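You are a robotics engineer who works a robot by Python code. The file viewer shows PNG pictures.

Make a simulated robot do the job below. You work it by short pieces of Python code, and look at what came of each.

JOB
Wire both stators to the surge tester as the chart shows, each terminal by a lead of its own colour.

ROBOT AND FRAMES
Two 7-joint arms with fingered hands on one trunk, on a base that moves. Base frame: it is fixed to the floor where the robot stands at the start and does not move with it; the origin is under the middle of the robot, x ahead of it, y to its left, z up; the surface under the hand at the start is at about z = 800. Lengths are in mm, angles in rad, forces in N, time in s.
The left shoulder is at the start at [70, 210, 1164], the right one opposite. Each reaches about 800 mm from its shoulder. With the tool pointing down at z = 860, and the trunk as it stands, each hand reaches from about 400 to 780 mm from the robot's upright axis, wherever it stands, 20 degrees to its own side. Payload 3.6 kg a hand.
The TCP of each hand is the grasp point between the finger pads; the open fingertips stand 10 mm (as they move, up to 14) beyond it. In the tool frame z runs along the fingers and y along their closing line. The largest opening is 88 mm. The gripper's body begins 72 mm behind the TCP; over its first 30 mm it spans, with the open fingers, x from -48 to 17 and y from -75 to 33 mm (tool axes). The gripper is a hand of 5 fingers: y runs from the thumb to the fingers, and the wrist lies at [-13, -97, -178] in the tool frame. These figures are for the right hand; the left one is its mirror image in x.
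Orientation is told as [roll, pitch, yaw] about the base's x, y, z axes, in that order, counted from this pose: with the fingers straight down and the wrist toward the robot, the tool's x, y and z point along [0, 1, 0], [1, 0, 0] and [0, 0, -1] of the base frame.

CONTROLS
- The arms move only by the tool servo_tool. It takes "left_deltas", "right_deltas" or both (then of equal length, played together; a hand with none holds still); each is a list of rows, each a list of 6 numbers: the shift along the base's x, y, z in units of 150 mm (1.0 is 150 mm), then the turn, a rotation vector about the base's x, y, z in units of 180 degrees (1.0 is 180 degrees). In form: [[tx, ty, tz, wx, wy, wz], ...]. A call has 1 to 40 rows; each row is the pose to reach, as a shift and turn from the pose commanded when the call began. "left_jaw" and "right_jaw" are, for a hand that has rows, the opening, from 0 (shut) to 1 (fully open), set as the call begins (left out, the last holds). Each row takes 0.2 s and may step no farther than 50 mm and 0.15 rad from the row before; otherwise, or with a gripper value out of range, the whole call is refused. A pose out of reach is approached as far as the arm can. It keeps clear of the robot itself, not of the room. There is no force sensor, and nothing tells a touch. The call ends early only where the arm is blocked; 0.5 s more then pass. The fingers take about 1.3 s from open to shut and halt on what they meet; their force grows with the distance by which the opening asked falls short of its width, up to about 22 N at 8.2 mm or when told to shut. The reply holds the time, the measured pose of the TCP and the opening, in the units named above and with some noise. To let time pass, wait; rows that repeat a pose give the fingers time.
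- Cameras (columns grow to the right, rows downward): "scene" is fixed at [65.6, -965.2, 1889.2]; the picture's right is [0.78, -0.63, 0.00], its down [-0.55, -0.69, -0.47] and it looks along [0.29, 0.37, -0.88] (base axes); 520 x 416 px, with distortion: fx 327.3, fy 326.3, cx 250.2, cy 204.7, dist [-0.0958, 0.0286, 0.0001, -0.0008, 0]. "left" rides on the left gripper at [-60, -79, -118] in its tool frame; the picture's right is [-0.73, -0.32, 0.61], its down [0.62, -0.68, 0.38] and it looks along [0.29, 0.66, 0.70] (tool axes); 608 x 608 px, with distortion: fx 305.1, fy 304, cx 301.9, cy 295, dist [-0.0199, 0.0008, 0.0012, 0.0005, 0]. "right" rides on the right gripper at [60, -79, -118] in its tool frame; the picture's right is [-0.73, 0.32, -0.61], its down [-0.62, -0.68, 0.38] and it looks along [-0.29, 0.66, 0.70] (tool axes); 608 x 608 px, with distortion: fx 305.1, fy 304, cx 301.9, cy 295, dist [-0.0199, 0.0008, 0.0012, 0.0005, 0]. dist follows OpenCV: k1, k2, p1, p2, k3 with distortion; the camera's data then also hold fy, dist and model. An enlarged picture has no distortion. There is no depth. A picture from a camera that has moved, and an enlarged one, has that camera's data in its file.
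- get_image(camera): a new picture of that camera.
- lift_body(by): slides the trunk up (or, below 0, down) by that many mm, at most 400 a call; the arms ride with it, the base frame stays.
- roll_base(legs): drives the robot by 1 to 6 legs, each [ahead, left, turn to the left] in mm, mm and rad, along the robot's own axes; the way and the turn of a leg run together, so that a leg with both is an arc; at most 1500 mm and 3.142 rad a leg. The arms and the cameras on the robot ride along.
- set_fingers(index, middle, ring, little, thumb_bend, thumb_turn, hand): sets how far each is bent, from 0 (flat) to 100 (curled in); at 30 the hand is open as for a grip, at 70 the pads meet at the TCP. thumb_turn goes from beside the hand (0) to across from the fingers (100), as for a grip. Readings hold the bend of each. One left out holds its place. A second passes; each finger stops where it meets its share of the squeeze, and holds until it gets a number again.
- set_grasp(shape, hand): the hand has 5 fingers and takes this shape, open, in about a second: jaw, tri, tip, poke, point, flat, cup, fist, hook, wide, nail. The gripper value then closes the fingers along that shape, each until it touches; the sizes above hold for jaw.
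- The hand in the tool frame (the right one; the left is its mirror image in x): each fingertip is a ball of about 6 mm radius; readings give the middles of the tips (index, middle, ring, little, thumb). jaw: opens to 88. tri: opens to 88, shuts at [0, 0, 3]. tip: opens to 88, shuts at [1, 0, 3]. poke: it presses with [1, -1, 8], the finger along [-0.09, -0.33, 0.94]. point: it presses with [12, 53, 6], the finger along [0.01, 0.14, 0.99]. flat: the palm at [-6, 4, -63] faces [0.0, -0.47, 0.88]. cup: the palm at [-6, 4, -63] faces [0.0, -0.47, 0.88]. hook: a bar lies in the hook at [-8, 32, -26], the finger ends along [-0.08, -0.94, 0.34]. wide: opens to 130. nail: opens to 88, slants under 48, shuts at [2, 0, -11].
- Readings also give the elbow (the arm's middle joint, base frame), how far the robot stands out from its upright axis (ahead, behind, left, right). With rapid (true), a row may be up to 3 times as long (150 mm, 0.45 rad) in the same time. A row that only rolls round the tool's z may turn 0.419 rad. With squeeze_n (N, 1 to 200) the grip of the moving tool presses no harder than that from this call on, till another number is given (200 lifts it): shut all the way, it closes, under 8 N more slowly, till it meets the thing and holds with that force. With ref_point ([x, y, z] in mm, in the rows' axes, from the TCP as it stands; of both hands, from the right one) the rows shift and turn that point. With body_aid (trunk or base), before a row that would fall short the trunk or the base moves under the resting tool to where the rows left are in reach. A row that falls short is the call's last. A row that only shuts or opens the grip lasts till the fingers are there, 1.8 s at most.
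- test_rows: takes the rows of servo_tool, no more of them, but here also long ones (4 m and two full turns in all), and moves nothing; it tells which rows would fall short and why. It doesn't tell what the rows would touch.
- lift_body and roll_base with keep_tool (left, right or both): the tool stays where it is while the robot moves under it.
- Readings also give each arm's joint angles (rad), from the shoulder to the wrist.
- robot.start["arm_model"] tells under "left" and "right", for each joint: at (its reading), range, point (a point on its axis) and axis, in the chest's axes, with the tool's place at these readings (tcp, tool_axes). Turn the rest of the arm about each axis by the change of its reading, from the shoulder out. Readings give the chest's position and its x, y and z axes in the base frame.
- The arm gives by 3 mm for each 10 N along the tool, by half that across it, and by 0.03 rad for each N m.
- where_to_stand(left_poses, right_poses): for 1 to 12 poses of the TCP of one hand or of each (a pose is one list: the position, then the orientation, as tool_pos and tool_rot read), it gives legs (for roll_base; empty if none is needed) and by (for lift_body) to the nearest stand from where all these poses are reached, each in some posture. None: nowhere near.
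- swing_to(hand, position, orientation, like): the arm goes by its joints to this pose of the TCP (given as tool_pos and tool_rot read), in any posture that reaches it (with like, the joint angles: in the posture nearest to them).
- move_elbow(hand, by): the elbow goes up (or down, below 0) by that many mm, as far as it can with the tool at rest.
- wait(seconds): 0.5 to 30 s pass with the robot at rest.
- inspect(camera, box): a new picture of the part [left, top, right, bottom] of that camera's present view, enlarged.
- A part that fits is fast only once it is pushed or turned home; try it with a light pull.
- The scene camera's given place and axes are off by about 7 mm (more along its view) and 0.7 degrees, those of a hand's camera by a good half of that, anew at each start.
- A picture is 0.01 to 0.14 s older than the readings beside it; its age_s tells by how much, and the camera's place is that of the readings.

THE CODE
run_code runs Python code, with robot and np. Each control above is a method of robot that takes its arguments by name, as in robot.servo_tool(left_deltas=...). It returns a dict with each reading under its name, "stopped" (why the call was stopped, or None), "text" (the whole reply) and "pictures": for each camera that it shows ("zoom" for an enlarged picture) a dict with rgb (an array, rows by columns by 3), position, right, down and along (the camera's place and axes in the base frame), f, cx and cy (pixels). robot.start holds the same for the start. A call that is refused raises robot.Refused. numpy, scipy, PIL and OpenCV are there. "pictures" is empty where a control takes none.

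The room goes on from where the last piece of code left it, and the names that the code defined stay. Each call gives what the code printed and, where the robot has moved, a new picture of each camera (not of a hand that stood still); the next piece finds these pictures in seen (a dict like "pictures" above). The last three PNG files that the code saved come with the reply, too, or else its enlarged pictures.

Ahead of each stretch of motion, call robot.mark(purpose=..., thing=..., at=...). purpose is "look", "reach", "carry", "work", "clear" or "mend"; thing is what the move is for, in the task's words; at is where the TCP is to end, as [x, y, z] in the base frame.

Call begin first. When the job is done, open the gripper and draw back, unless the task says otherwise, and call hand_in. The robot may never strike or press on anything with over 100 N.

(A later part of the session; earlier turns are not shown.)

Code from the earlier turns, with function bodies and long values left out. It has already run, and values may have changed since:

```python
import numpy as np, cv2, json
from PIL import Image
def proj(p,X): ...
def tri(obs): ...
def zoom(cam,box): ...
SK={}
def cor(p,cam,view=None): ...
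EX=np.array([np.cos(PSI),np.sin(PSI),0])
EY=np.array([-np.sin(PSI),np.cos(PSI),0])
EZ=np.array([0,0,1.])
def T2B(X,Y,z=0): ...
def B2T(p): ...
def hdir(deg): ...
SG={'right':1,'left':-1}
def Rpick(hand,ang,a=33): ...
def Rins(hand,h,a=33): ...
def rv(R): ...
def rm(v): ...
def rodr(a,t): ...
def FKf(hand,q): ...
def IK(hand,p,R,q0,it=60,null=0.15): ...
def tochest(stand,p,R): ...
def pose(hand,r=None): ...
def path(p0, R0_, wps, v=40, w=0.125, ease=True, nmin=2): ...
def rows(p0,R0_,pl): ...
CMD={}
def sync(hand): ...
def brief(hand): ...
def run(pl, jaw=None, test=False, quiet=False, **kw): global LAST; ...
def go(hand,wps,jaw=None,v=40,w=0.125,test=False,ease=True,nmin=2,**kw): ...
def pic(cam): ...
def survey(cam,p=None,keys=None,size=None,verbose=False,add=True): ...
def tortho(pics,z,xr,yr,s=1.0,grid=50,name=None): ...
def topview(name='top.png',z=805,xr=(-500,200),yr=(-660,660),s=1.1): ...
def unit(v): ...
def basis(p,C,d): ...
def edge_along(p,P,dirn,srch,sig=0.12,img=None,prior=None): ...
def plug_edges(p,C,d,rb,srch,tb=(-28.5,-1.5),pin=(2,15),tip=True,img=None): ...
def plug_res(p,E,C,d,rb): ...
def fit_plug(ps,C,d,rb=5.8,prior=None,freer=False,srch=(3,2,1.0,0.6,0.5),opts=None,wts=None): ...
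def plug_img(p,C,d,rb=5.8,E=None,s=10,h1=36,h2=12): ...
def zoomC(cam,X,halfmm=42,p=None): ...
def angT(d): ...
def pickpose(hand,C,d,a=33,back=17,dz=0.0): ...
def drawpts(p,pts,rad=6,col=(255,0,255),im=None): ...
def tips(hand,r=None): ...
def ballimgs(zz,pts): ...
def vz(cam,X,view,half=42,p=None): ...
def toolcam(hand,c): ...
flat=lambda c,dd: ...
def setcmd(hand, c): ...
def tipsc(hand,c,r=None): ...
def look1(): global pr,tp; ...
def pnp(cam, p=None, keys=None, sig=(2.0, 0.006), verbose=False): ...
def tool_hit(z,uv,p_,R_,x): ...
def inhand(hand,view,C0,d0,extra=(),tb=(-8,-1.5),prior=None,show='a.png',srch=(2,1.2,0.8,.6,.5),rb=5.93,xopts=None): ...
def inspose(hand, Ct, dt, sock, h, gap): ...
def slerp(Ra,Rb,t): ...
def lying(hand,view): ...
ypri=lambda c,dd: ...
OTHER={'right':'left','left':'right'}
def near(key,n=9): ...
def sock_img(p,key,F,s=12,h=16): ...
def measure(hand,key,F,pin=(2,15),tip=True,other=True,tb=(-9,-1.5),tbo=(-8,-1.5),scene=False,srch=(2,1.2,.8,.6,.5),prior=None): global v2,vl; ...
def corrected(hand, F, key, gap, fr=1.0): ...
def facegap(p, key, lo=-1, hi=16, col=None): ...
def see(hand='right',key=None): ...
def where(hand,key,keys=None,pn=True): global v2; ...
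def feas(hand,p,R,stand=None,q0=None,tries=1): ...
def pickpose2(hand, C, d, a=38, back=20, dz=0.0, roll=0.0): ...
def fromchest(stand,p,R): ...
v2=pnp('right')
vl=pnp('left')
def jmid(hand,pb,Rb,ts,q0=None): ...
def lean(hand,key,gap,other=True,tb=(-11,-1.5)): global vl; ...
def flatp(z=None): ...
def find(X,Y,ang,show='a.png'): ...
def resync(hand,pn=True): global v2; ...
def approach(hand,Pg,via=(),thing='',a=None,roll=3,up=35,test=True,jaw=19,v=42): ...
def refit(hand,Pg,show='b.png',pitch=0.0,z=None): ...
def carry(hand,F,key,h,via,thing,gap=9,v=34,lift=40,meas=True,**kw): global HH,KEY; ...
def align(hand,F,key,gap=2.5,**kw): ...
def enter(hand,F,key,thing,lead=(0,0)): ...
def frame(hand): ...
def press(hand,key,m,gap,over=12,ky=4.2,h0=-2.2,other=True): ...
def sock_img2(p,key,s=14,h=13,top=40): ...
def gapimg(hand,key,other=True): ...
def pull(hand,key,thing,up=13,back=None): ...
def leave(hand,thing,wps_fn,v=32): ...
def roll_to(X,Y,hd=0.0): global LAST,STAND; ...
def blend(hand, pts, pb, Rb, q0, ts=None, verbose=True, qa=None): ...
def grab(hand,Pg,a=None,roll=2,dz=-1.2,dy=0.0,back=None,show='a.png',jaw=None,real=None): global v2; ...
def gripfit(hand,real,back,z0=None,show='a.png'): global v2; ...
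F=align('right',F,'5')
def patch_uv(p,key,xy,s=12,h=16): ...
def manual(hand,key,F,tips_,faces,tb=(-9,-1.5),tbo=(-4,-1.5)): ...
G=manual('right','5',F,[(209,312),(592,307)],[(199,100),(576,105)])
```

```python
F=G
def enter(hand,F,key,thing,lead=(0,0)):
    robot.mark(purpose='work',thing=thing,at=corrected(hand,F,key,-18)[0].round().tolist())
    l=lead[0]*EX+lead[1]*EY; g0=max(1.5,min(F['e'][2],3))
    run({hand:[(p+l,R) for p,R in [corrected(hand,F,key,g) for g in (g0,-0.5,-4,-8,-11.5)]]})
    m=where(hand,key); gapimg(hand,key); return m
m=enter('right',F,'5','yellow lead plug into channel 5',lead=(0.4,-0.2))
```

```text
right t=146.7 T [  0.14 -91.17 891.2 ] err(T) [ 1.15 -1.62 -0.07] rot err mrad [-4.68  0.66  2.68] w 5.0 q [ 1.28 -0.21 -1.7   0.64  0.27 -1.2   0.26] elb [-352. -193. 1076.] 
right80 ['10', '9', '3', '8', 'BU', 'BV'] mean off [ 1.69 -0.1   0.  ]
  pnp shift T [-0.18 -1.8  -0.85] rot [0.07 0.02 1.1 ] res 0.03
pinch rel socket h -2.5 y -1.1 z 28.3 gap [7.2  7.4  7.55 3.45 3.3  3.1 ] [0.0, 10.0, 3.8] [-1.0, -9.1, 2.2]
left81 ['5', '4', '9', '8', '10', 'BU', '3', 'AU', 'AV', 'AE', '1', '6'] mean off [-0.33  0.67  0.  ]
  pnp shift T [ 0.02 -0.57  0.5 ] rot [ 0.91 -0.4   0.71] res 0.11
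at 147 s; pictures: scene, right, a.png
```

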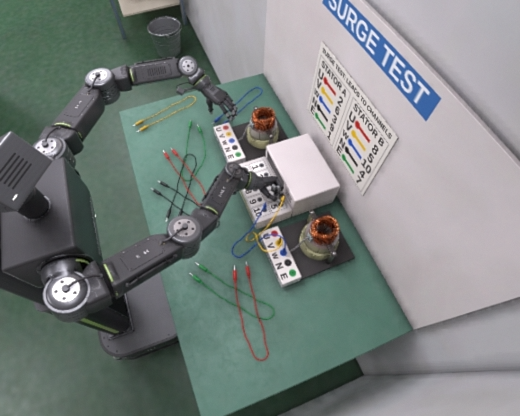

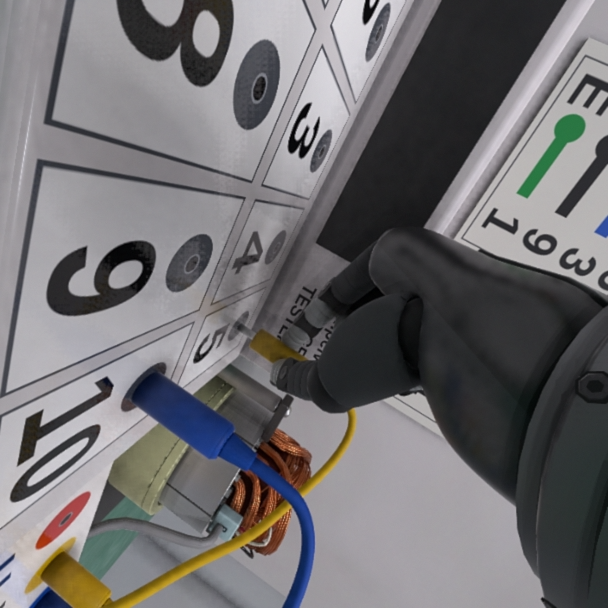

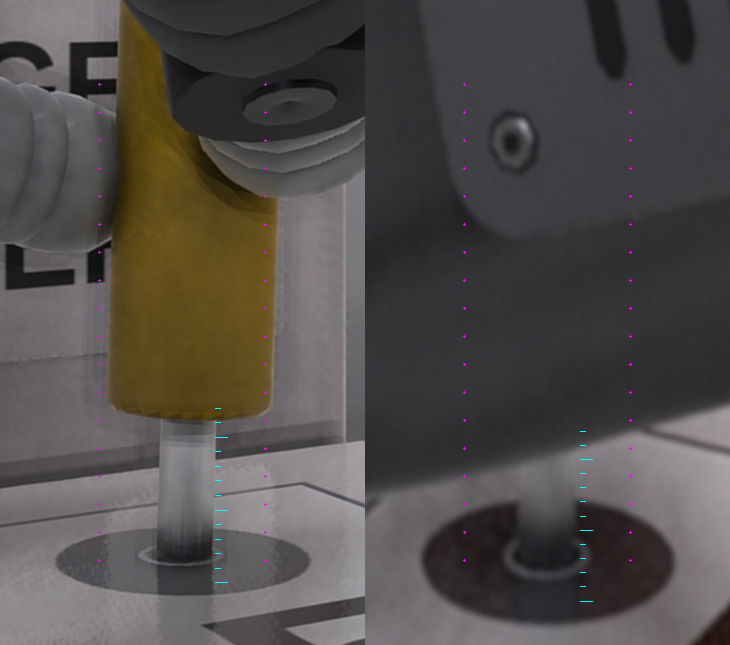

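```python
p0,Rr=CMD['right']; h_,y=frame('right'); c_=0.8*h_+1.2*y
run({'right':[(p0+c_-g*EZ,Rr) for g in (1.5,4,6)]},squeeze_n=10)
m=where('right','5'); gapimg('right','5',other=False)
```

```text
right t=147.8 T [  1.46 -88.43 885.4 ] err(T) [1.03 1.21 0.13] rot err mrad [-4.26 -1.3   4.67] w 4.1 q [ 1.27 -0.23 -1.7   0.58  0.27 -1.17  0.26] elb [-355. -189. 1071.] 
right82 ['10', '9', '3', '8', 'BU', 'BV', '2'] mean off [0.01 0.62 0.  ]
  pnp shift T [ 0.23 -0.88 -0.06] rot [ 0.81 -0.53 -0.06] res 0.03
pinch rel socket h -3.9 y 0.5 z 23.1 gap [6.3  6.5  6.65 7.35 7.35 7.3 ] [0.4, 6.4, 3.0] [0.1, -7.0, 2.7]
at 148 s; pictures: scene, right, a.png
```

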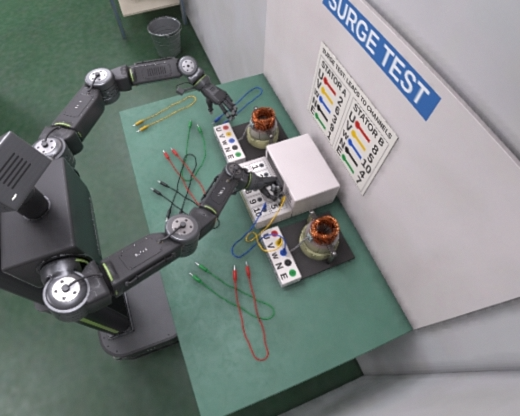

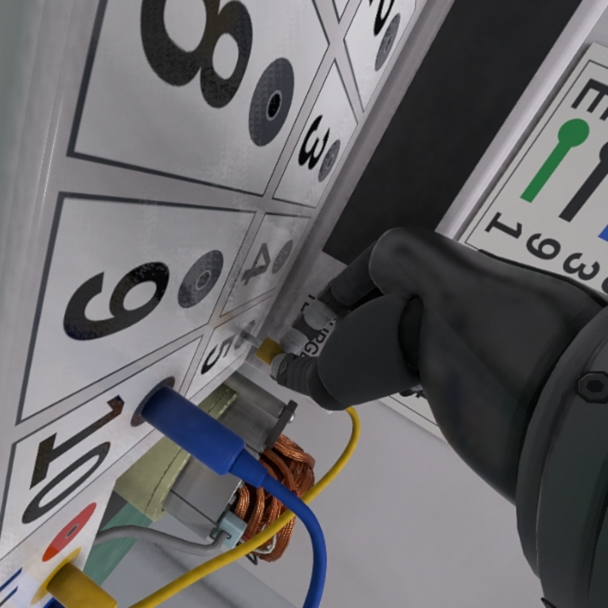

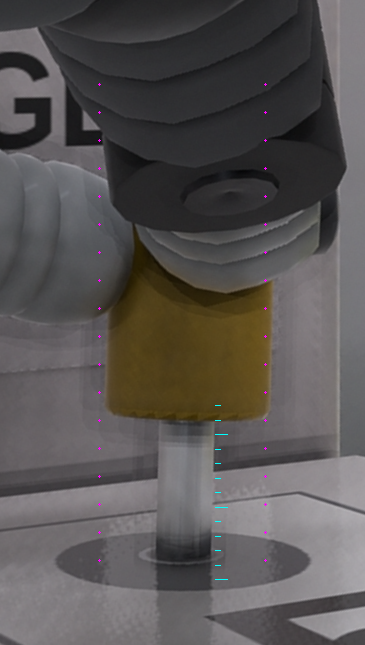

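```python
PM=np.array([0.5,0,2.8])
def recentre(hand,key,gap,h,hoff=0.5,yoff=0.0,a=36,zg=25):
    c=cor(pic(hand),hand,v2); pt,Rt=toolcam(hand,c); p0,Rr=CMD[hand]
    Rn=Rins(hand,h,a); want=SK[key]+(gap+zg)*EZ+hoff*hdir(h)+yoff*Rn[:,1]
    pm=PM*np.array([SG[hand],1,1]); dR=Rn@Rt.T; R1=dR@Rr; mid0=p0+Rr@pm; mid1=mid0+(want-(pt+Rt@pm))
    n=max(2,int(np.ceil(np.linalg.norm(rv(dR))/0.1))); pl=[(p0,Rr)]
    for i in range(1,n+1):
        R=slerp(Rr,R1,i/n); pl.append((mid0+(mid1-mid0)*i/n-R@pm,R))
    run({hand:pl},jaw={hand:18/88}); m=where(hand,key); gapimg(hand,key); return m
m=recentre('right','5',11,-58,hoff=2.5)
z=zoomC('scene',SK['5']+20*EZ); Image.fromarray(sock_img2(z,'5')).save('b.png')
```

```text
right t=150.1 T [  4.12 -97.66 897.1 ] err(T) [ 0.98 -1.78 -1.53] rot err mrad [-1.37 -1.08  3.34] w 19.2 q [ 1.29 -0.01 -1.62  0.93  0.24 -1.17  0.44] elb [-343. -254. 1078.] 
right83 ['4', '10', '9', '3', '8', 'BU'] mean off [0.66 2.44 0.  ]
  pnp shift T [ 1.31 -2.76 -0.71] rot [ 0.15  0.33 -1.84] res 0.01
pinch rel socket h 4.2 y -0.4 z 34.5 gap [4.55 4.85 5.15 5.1  4.9  4.55] [0.0, 15.2, 3.1] [0.2, -15.2, 2.6]
left84 ['5', '4', '9', '8', '10', 'BU', '3', 'AU', 'AV', 'AE', '1', '6'] mean off [2.84 0.64 0.  ]
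  pnp shift T [-1.83 -1.23  1.13] rot [ 0.84  3.2  -0.61] res 0.07
at 150 s; pictures: scene, right, a.png, b.png
```

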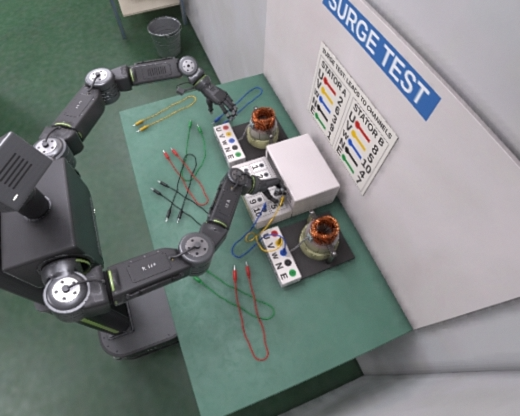

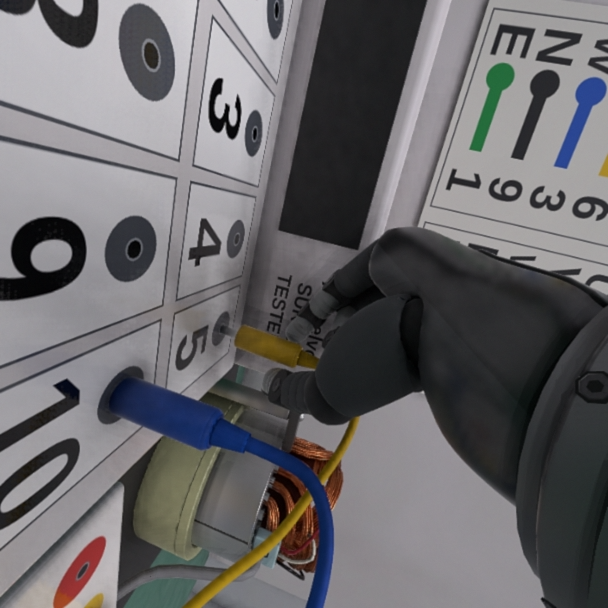

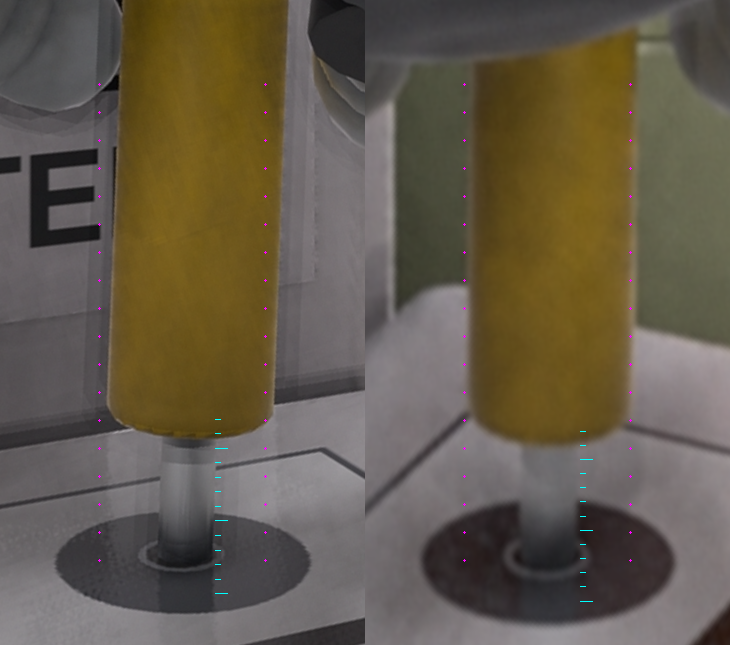

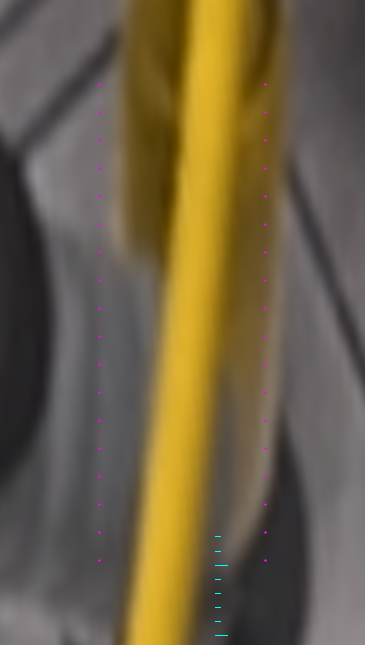

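```python
def axis_at(hand,key,gap,z,other=True,tb=(-18,-1.5),tbo=(-14,-1.5)):
    global vl
    ps=[vz(hand,SK[key]+(gap+10)*EZ,v2,30)]; o=[dict(tb=tb,pin=None,tip=False)]
    if other:
        vl=pnp(OTHER[hand],keys=list(dict.fromkeys(near(key,7)+['AU','AV','AE','1','6','10','BE']))); ps.append(vz(OTHER[hand],SK[key]+(gap+10)*EZ,vl,30)); o.append(dict(tb=tbo,pin=None,tip=False))
    def pri(c,d):
        x=c+d*((SK[key][2]-0.5*(18-gap)-c[2])/d[2])-SK[key]; return np.r_[x[:2]/0.12,d[:2]/0.05,(c[2]-SK[key][2]-gap)/1.5]
    G=fit_plug(ps,SK[key]+gap*EZ,-EZ,rb=5.9,opts=o,prior=pri,srch=(2,1.5,1,.7,.6))
    x=G['C']+G['d']*((SK[key][2]+z-G['C'][2])/G['d'][2])-SK[key]; h_,y=frame(hand)
    print('axis at the pinch h %.1f y %.1f, gap %.2f'%(x@h_,x@y,G['C'][2]-SK[key][2]),G['info']); return x*[1,1,0],G['C'][2]-SK[key][2]
def press2(hand,key,m,ax,gap,over=12.5,e=-0.3,ky=2.3):
    p0,Rr=CMD[hand]; h_,y=frame(hand); mxy=m*[1,1,0]
    pc=p0+ax-mxy-e*h_; pu=p0-mxy-e*h_; T=gap+over
    pl=[(pc,Rr)]*3+[(pu-1.0*EZ,Rr)]
    n=int(np.ceil(T/3.6))
    for g in np.linspace(1,T,n+1)[1:]:
        load=np.clip((g-(gap-5))/(T-gap+5),0,1); pl.append((pu-g*EZ-ky*load*y+0.5*load*h_,Rr))
    run({hand:pl},jaw={hand:0},squeeze_n=20); m=where(hand,key); gapimg(hand,key); return m
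ax,gap=axis_at('right','5',10.8,m[2])
m=press2('right','5',m,ax,gap)
```

```text
left85 ['5', '4', '9', '8', '10', 'BU', '3', 'AU', 'AV', 'AE', '1', '6'] mean off [2.84 0.64 0.  ]
  pnp shift T [-1.83 -1.23  1.13] rot [ 0.84  3.19 -0.6 ] res 0.07
axis at the pinch h 1.2 y -0.9, gap 10.47 [{'b': (34, 34, -0.0), 'f': (7, 8, 0.01)}, {'b': (20, 26, -0.02), 'f': (8, 8, -0.06)}]
right t=152.6 T [   4.76 -100.93  883.3 ] err(T) [ 5.08 -6.94  7.65] rot err mrad [ -8.41 -10.05  -2.71] w 7.5 q [ 1.26 -0.03 -1.62  0.88  0.21 -1.14  0.46] elb [-342. -246. 1070.] 
right86 ['4', '10', '9', '3'] mean off [-0.37  1.63  0.  ]
  pnp shift T [ 0.33 -1.19  0.16] rot [ 0.13 -0.65 -1.8 ] res 0.0
pinch rel socket h 8.3 y -2.1 z 20.3 gap [7.75 3.65 3.85 3.85 3.65 3.4 ] [2.1, 4.3, 1.8] [-5.7, -0.5, -1.8]
left87 ['5', '4', '9', '8', '10', 'BU', '3', 'AU', 'AV', 'AE', '1', '6'] mean off [1.36 0.77 0.  ]
  pnp shift T [-0.67 -0.77  0.24] rot [-0.83  2.09  0.11] res 0.06
at 153 s; pictures: scene, right, a.png
```

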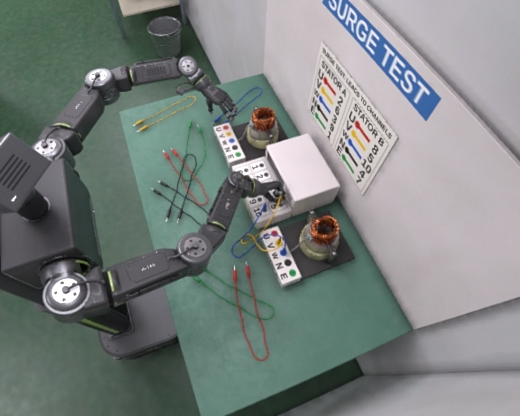

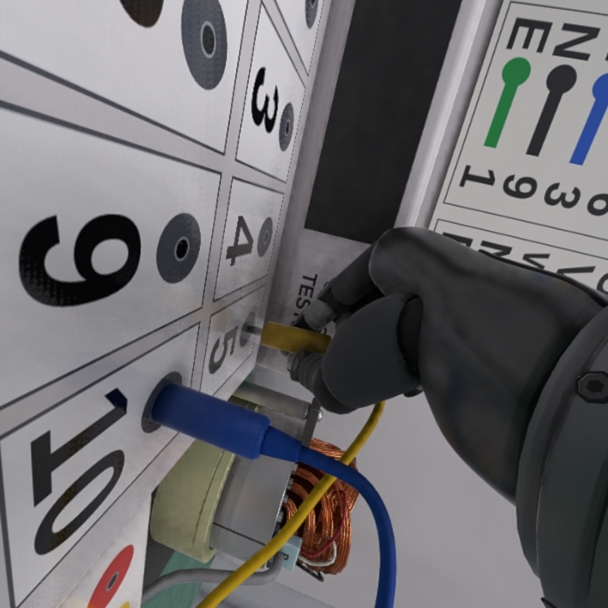

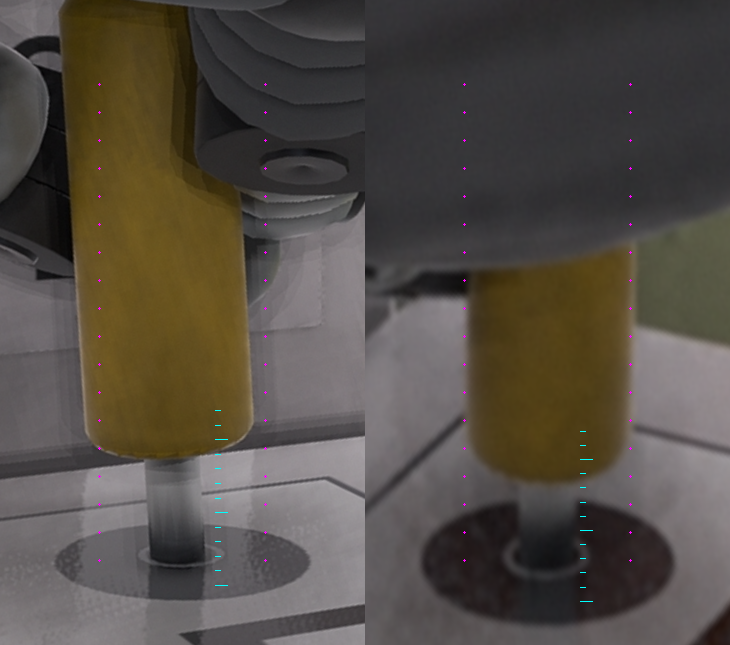

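```python
robot.mark(purpose='mend',thing='yellow plug in channel 5',at=(SK['5']+36*EZ).round().tolist())
p0,Rr=CMD['right']; h_,y=frame('right')
# the load pulled the hand about 8 mm forward and 8 mm up from its command
free=pose('right')[0]-p0; print('load offset h,y,z',free@h_,free@y,free[2])
Rn=Rins('right',-58,55); pm=PM
mid0=p0+Rr@pm; mid1=mid0+(8.5+26-20.3+9)*EZ+(-8.3+free@h_-1.0)*h_+(2.1+free@y)*y
pl=[(p0+5*EZ,Rr),(p0+9*EZ,Rr)]
for i in (1,2,3,4):
    R=slerp(Rr,Rn,i/4); pl.append((mid0+9*EZ+(mid1-mid0-9*EZ)*i/4-R@pm,R))
if run({'right':pl},test=True):
    run({'right':pl},jaw={'right':18/88}); m=where('right','5'); gapimg('right','5'); see('right','5')
    ax,gap=axis_at('right','5',8.5,m[2])
```

```text
load offset h,y,z 8.572317599167285 0.6293446002574499 7.6454430655689976
6 rows: every row is in reach
right t=154.3 T [  3.49 -94.4  898.6 ] err(T) [ 1.48 -1.83 -0.77] rot err mrad [ 0.12 -5.13 -0.53] w 20.1 q [ 1.28  0.06 -1.43  0.96  0.47 -1.08  0.35] elb [-337. -276. 1082.] 
right88 ['5', '4', '10', '9', '3', '8', '2'] mean off [-0.27  0.24  0.  ]
  pnp shift T [ 0.04 -0.34 -0.1 ] rot [ 0.8  -1.87  0.94] res 0.02
pinch rel socket h 0.4 y 1.0 z 34.7 gap [7.7  7.25 4.3  4.3  3.3  6.65] [0.5, 15.7, 3.3] [0.0, -15.9, 2.9]
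left89 ['5', '4', '9', '8', '10', 'BU', '3', 'AU', 'AV', 'AE', '1', '6'] mean off [ 0.35 -0.38  0.  ]
  pnp shift T [0.09 0.35 0.27] rot [ 0.4   0.83 -1.31] res 0.11
left90 ['5', '4', '9', '8', '10', 'BU', '3', 'AU', 'AV', 'AE', '1', '6'] mean off [ 0.35 -0.38  0.  ]
  pnp shift T [0.09 0.35 0.27] rot [ 0.4   0.85 -1.31] res 0.11
axis at the pinch h -1.7 y -1.6, gap 9.76 [{'b': (34, 34, 0.02), 'f': (5, 8, 0.18)}, {'b': (16, 26, 0.02), 'f': (8, 8, -0.1)}]
at 154 s; pictures: scene, right, a.png, b.png
```

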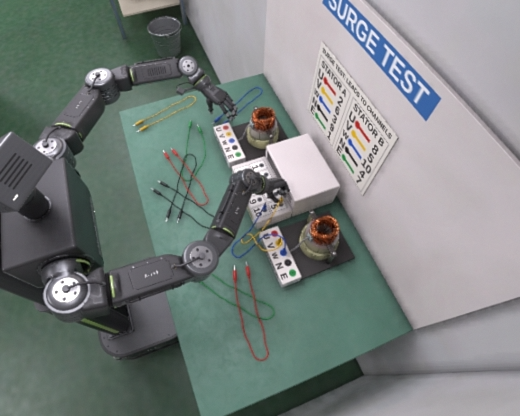

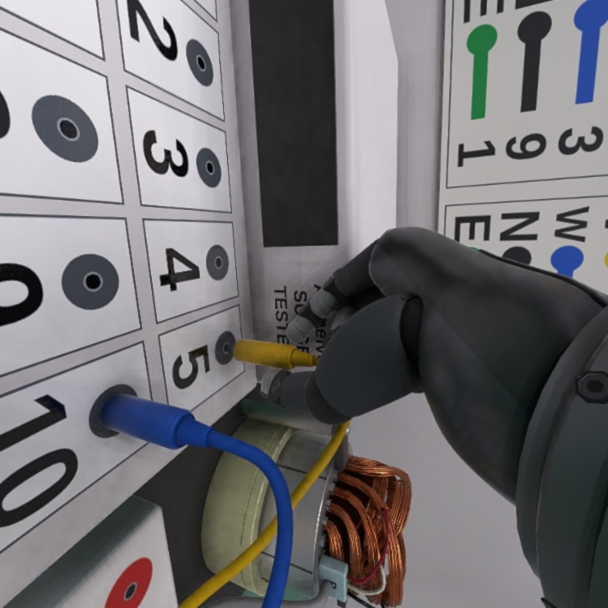

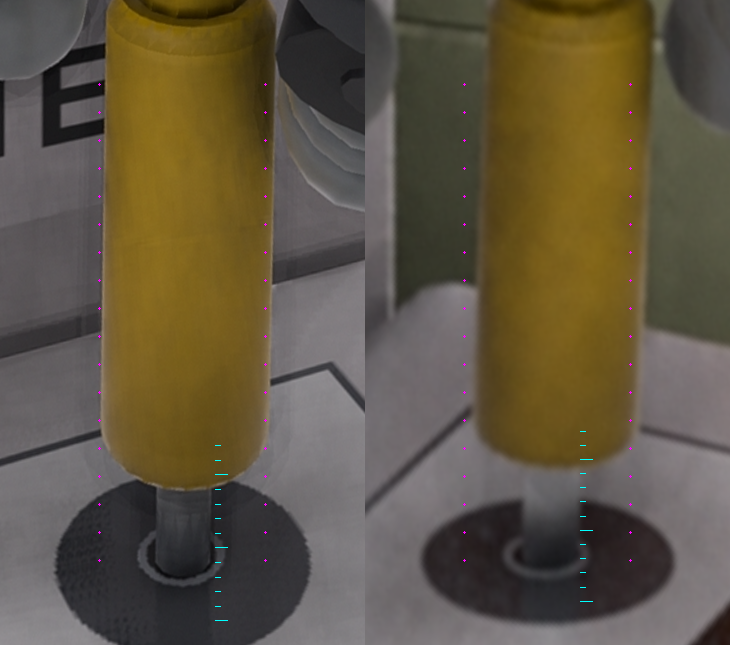

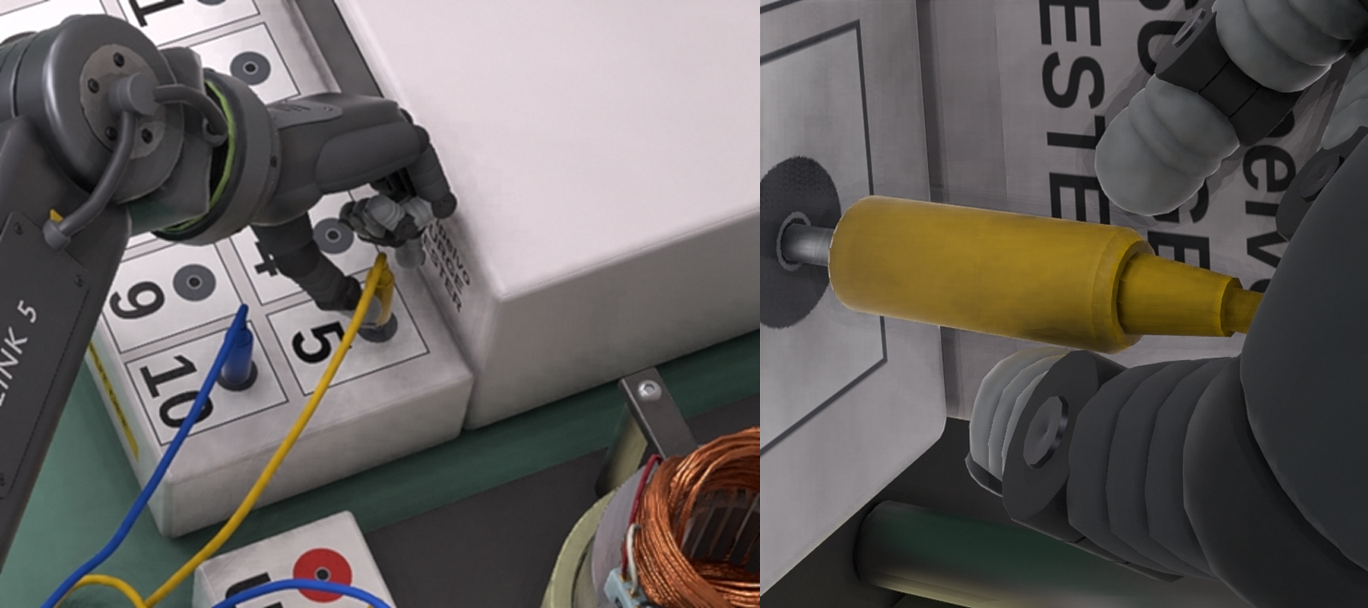

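```python
import inspect as _i
m=where('right','5'); gapimg('right','5'); see('right','5')
Image.fromarray(pic('scene')['rgb']).resize((1040,832),Image.BICUBIC).save('c.png')
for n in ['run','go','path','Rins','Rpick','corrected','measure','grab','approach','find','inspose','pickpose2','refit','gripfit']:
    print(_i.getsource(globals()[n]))
```

```text
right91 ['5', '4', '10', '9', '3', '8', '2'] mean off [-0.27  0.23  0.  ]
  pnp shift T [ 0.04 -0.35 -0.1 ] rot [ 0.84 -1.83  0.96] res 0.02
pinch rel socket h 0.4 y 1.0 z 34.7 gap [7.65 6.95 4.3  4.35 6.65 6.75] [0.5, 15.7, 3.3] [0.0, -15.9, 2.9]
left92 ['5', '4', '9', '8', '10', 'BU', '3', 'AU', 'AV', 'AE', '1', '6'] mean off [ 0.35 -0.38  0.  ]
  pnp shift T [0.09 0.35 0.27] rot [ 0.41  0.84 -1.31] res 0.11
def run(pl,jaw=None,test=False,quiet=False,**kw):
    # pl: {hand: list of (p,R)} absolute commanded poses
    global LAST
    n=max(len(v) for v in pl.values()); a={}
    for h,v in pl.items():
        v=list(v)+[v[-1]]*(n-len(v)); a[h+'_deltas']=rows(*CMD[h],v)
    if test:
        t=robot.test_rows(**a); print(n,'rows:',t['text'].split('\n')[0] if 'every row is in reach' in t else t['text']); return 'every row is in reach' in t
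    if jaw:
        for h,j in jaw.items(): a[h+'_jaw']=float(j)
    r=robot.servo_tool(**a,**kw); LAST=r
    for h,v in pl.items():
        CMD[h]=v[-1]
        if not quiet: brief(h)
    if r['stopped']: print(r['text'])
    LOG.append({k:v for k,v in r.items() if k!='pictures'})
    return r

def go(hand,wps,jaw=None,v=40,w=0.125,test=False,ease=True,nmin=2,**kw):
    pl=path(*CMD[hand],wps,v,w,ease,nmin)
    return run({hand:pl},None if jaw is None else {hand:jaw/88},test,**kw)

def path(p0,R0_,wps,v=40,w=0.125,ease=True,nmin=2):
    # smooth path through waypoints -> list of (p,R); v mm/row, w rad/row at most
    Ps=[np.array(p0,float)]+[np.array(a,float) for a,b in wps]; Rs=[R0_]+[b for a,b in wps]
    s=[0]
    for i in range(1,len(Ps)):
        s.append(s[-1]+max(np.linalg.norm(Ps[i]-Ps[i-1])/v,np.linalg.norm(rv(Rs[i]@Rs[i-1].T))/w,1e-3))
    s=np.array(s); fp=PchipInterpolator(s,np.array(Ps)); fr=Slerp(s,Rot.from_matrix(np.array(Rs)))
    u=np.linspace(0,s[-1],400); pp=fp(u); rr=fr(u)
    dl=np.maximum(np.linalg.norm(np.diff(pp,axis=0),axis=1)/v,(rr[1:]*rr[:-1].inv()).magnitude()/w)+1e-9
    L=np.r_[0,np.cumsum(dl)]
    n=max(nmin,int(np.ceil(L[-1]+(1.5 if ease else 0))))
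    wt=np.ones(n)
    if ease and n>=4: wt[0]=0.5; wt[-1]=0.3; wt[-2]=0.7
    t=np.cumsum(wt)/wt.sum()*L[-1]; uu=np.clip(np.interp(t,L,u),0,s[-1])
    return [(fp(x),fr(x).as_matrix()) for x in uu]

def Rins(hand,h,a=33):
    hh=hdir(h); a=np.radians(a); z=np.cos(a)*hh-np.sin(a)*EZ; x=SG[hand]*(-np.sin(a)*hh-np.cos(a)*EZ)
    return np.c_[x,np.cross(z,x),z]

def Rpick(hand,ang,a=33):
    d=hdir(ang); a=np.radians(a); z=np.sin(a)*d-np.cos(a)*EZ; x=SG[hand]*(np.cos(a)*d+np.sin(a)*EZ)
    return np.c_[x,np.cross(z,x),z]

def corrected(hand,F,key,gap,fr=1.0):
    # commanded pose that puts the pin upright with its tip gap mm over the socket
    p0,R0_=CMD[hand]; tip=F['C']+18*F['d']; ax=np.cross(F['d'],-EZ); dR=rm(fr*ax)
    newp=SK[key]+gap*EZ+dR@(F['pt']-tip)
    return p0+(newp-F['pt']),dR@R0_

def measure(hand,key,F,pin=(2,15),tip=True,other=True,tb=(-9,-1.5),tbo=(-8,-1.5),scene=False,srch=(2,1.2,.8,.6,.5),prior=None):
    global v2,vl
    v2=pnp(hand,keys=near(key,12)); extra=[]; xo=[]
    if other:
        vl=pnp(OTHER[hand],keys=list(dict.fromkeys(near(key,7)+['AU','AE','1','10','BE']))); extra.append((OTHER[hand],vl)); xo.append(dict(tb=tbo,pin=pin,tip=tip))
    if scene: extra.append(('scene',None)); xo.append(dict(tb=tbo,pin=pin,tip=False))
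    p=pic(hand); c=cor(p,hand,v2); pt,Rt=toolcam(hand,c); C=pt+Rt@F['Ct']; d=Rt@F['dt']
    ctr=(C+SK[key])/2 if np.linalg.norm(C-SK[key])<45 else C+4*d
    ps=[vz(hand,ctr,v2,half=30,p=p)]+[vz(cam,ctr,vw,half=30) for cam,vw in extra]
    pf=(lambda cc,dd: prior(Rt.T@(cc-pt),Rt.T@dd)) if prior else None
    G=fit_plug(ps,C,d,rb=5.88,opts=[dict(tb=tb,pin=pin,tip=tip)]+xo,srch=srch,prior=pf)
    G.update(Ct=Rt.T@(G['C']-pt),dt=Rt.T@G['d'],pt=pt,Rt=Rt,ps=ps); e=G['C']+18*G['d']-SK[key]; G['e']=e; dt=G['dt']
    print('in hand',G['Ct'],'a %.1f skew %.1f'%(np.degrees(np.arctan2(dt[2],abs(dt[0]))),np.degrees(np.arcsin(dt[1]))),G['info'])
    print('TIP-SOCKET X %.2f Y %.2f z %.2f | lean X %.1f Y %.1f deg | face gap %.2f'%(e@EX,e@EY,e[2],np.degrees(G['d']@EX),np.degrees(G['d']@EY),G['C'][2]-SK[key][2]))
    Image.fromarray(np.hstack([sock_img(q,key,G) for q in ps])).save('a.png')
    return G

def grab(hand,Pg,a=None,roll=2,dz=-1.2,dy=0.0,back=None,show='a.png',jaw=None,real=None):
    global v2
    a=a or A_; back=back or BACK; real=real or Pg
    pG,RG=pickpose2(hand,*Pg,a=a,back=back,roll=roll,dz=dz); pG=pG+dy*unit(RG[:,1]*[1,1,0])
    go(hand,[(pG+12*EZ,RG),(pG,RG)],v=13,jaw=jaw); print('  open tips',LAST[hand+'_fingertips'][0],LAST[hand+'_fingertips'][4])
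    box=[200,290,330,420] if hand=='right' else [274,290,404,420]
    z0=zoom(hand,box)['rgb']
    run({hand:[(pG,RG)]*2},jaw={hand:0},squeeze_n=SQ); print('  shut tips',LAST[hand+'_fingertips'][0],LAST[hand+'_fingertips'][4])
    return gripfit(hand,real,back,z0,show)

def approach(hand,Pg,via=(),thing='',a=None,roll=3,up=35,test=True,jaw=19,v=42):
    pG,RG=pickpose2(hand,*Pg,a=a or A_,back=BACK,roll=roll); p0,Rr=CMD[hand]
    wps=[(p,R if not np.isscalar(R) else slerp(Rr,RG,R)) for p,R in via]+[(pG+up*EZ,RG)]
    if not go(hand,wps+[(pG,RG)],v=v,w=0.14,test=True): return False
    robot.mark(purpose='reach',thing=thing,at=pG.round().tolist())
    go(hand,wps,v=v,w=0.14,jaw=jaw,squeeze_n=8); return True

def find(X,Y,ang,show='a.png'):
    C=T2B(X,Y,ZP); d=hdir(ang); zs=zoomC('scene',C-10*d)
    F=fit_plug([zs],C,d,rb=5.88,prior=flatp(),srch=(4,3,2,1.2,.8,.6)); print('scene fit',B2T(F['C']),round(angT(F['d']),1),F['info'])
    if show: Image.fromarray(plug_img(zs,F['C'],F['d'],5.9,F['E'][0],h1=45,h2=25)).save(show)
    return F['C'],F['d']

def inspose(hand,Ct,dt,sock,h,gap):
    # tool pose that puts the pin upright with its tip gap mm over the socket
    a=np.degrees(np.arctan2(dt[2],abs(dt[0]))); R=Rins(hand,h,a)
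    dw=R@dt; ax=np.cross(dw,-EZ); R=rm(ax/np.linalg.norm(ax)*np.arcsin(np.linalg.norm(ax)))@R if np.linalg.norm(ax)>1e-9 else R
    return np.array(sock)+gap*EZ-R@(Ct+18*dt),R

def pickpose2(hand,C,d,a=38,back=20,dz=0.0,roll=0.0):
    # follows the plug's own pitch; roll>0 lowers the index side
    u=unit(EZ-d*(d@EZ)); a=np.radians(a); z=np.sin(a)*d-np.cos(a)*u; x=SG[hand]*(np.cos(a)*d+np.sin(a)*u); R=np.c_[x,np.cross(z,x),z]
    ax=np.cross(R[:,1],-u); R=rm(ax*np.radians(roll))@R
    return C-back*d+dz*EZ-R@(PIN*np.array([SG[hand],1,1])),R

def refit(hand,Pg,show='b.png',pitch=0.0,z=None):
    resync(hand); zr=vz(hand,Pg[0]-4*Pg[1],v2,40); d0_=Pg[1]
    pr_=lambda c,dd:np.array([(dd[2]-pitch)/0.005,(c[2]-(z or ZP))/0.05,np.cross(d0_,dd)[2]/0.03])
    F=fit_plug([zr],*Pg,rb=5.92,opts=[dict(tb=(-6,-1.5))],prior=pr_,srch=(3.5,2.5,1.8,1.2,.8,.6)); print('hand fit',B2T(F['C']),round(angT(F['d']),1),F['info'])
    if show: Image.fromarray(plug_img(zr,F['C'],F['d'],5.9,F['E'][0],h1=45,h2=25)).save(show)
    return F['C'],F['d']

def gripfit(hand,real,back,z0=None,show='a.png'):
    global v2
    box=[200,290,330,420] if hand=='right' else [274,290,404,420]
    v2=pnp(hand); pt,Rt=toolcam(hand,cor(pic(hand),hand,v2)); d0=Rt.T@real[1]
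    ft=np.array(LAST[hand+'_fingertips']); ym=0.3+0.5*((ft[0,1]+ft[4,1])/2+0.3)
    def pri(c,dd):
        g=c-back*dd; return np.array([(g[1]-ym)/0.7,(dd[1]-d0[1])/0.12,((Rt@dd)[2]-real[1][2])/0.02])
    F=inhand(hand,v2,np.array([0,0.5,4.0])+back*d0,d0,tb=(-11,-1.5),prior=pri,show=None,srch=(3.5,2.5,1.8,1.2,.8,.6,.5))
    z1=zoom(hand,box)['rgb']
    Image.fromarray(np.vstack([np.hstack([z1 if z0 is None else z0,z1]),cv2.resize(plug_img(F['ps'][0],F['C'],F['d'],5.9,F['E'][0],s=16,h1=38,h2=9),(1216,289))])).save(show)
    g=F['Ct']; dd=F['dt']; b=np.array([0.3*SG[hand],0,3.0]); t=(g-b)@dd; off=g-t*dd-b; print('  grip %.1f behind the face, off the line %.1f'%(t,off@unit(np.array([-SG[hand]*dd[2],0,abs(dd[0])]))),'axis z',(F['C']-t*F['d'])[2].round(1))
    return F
at 154 s; pictures: a.png, b.png, c.png
```

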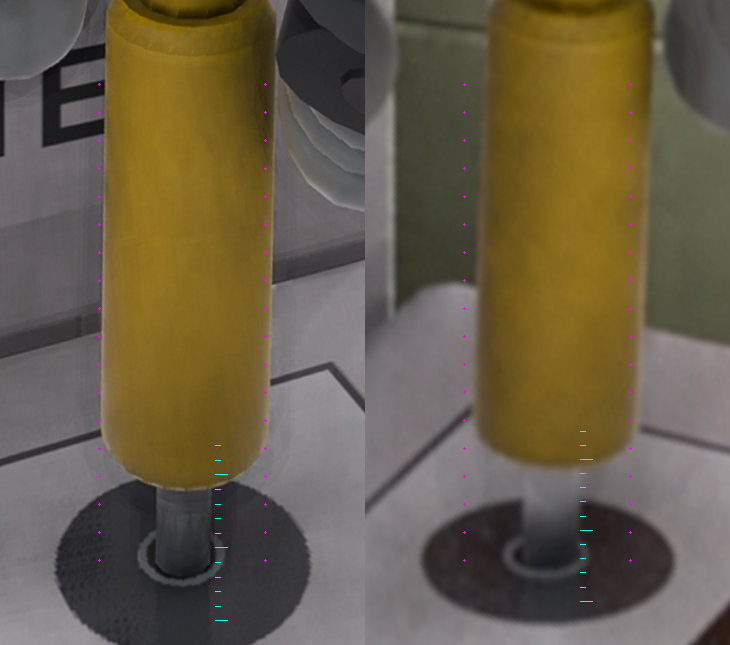

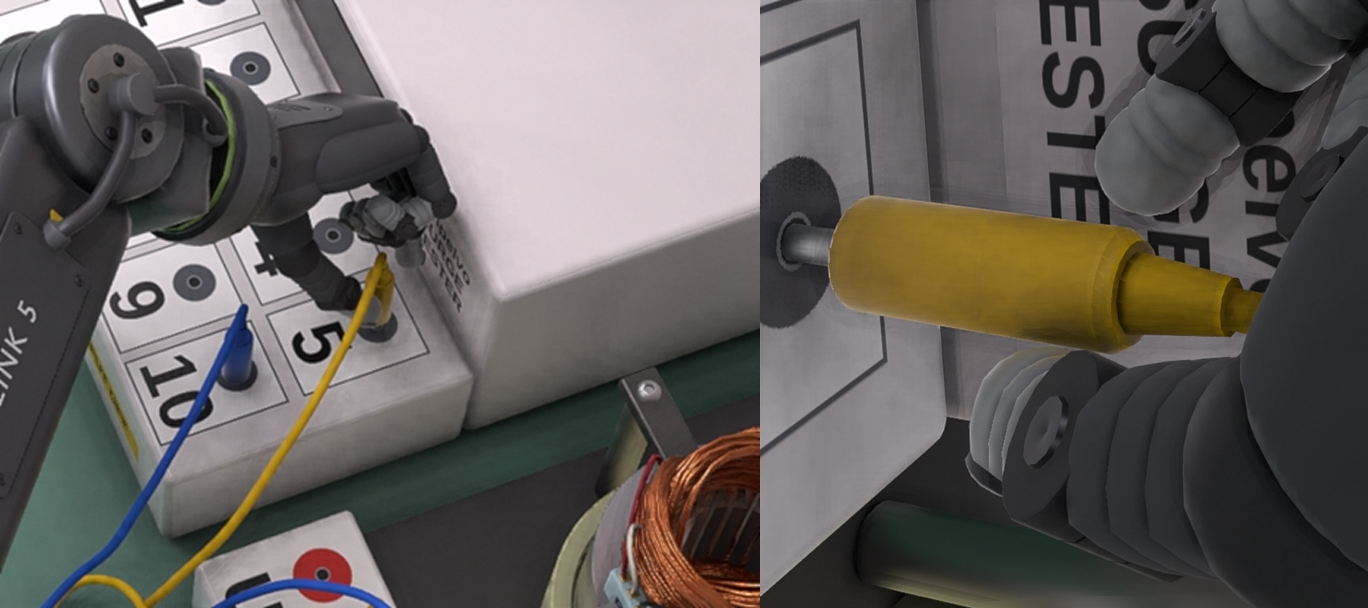

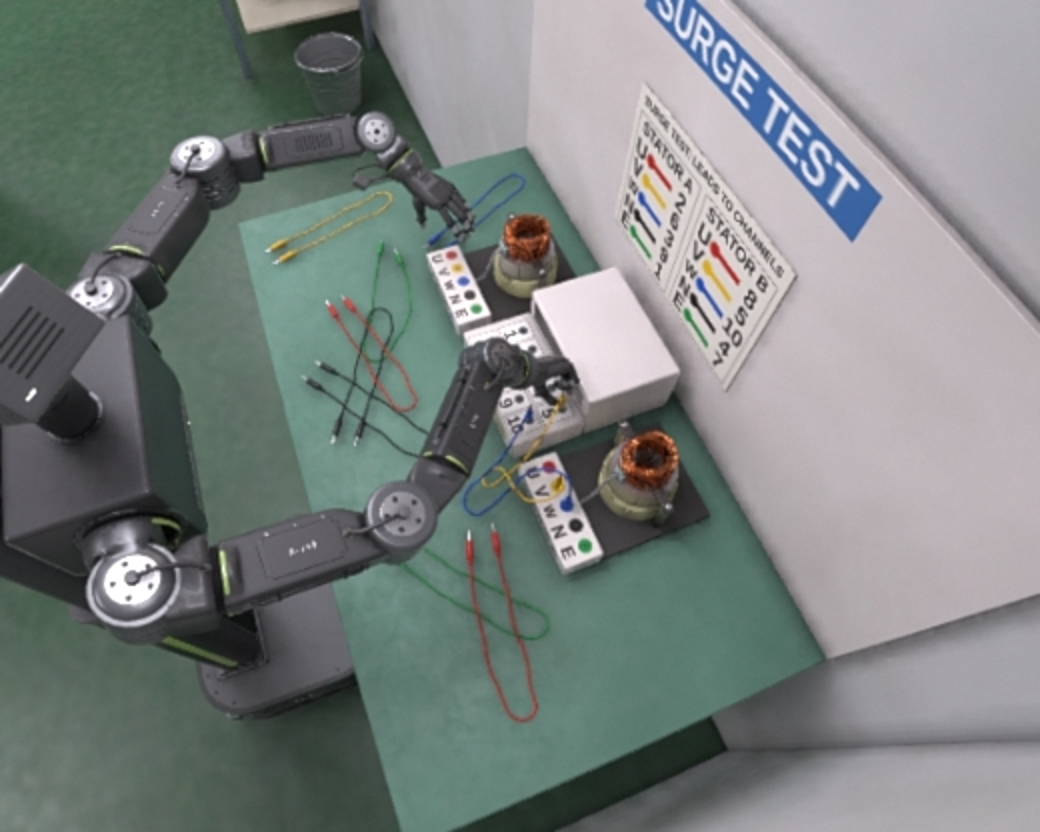

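```python
hand='right'; key='5'
ax,gap=axis_at(hand,key,9.6,34.7)
p0,Rr=CMD[hand]; h_,y=frame(hand)
d=(ax-m*[1,1,0]); print(d@h_,d@y)
robot.mark(purpose='work',thing='yellow plug into channel 5',at=(p0-18*EZ).round().tolist())
pc=p0+(d@h_)*h_+0.7*(d@y)*y
run({hand:[(pc,Rr)]*3},jaw={hand:0},squeeze_n=14)
m=where(hand,key); ax,gap=axis_at(hand,key,gap,m[2]); gapimg(hand,key); see(hand,key)
```

```text
left93 ['5', '4', '9', '8', '10', 'BU', '3', 'AU', 'AV', 'AE', '1', '6'] mean off [ 0.35 -0.38  0.  ]
  pnp shift T [0.09 0.35 0.27] rot [ 0.4   0.83 -1.31] res 0.11
axis at the pinch h -1.7 y -1.6, gap 9.78 [{'b': (34, 34, 0.01), 'f': (5, 8, 0.17)}, {'b': (16, 26, 0.01), 'f': (8, 8, -0.09)}]
-2.108860489539606 -2.585368239114364
right t=155.6 T [  1.06 -94.03 899.2 ] err(T) [ 1.7  -2.28 -0.17] rot err mrad [ 0.12 -5.13 -0.53] w 9.1 q [ 1.28  0.07 -1.43  0.98  0.47 -1.09  0.36] elb [-336. -277. 1082.] 
right94 ['5', '4', '10', '9', '3', '8', '2'] mean off [ 1.49 -0.09  0.  ]
  pnp shift T [-0.97 -0.48 -0.73] rot [-0.07 -1.19  1.16] res 0.03
pinch rel socket h -1.2 y -0.6 z 34.7 gap [7.8  6.6  4.25 7.5  7.5  7.8 ] [0.5, 9.7, 3.0] [0.3, -9.1, 1.3]
left95 ['5', '4', '9', '8', '10', 'BU', '3', 'AU', 'AV', 'AE', '1', '6'] mean off [ 0.4  -0.41  0.  ]
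  pnp shift T [0.01 0.29 0.19] rot [ 0.43  0.58 -1.29] res 0.11
axis at the pinch h -2.5 y 0.2, gap 9.86 [{'b': (33, 34, 0.01), 'f': (4, 8, 0.25)}, {'b': (16, 26, -0.0), 'f': (8, 8, -0.1)}]
left96 ['5', '4', '9', '8', '10', 'BU', '3', 'AU', 'AV', 'AE', '1', '6'] mean off [ 0.4  -0.41  0.  ]
  pnp shift T [0.01 0.29 0.19] rot [ 0.43  0.6  -1.3 ] res 0.11
at 156 s; pictures: scene, right, a.png, b.png
```

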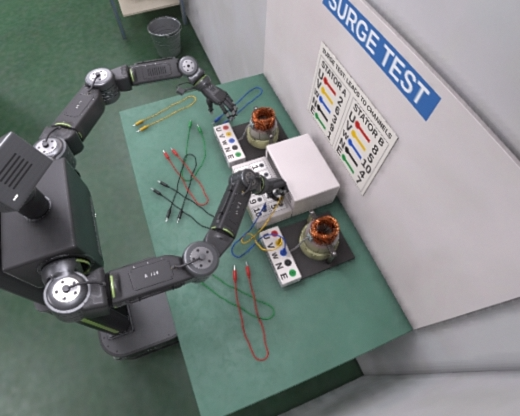

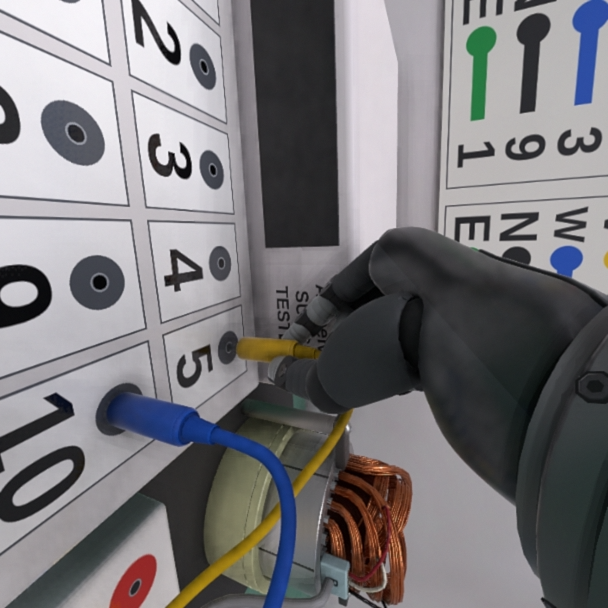

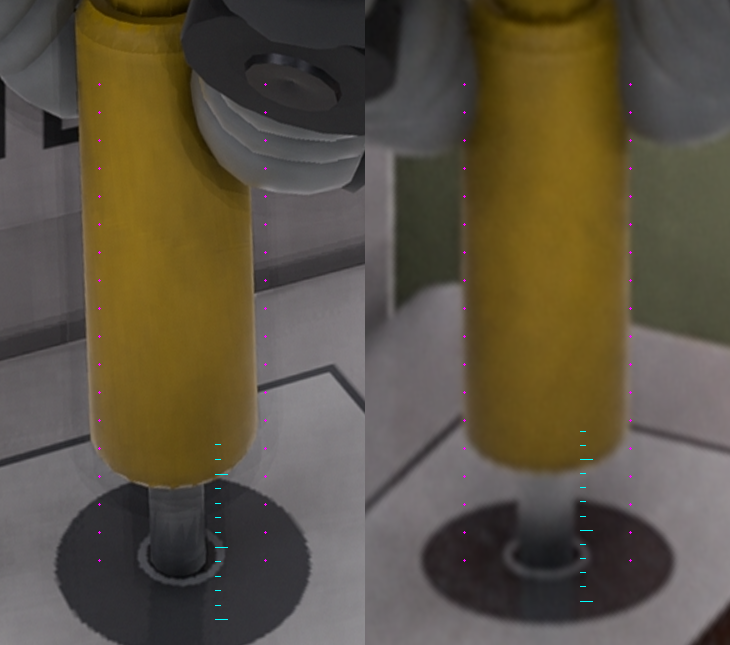

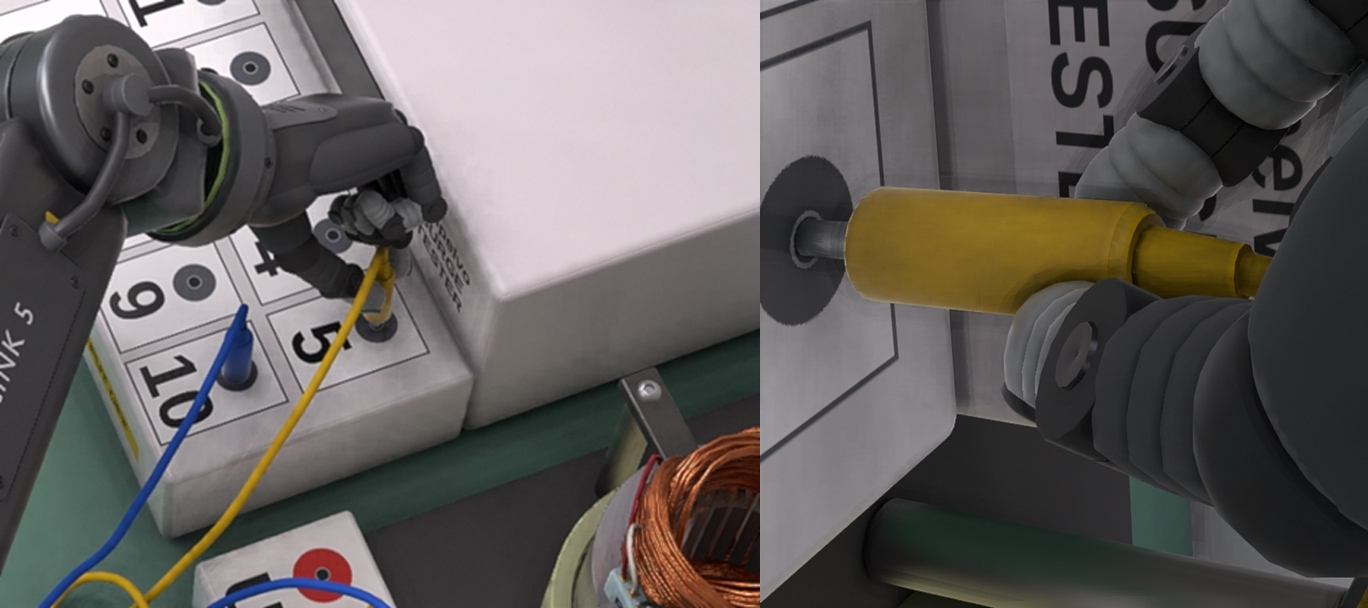

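```python
p0,Rr=CMD[hand]; h_,y=frame(hand)
run({hand:[(p0+2.0*h_-0.5*EZ,Rr),(p0+2.8*h_-3.5*EZ-0.5*y,Rr),(p0+2.8*h_-7*EZ-1.0*y,Rr)]},squeeze_n=18)
m=where(hand,key); ax,gap=axis_at(hand,key,6,m[2]); gapimg(hand,key); see(hand,key)
```

```text
right t=156.6 T [  0.95 -95.95 894.7 ] err(T) [ 0.95 -1.31  2.33] rot err mrad [ 0.12 -9.25 -1.54] w 7.8 q [ 1.27  0.07 -1.43  0.98  0.46 -1.08  0.36] elb [-336. -281. 1077.] 
right97 ['5', '4', '10', '9', '3', '8', '2'] mean off [1.74 0.99 0.  ]
  pnp shift T [-0.33 -1.6  -1.15] rot [ 1.36 -0.79 -0.23] res 0.04
pinch rel socket h 0.3 y -1.8 z 31.0 gap [6.4  6.3  6.25 6.1  6.05 6.1 ] [0.6, 9.1, 3.5] [0.3, -9.1, 1.3]
left98 ['5', '4', '9', '8', '10', 'BU', '3', 'AU', 'AV', 'AE', '1', '6'] mean off [ 0.37 -0.4   0.  ]
  pnp shift T [0.06 0.33 0.28] rot [ 0.44  0.85 -1.25] res 0.11
axis at the pinch h -0.9 y -0.9, gap 6.43 [{'b': (33, 34, -0.0), 'f': (8, 8, -0.08)}, {'b': (15, 26, -0.08), 'f': (5, 8, 0.2)}]
left99 ['5', '4', '9', '8', '10', 'BU', '3', 'AU', 'AV', 'AE', '1', '6'] mean off [ 0.37 -0.4   0.  ]
  pnp shift T [0.06 0.34 0.28] rot [ 0.44  0.85 -1.25] res 0.11
at 157 s; pictures: scene, right, a.png, b.png
```

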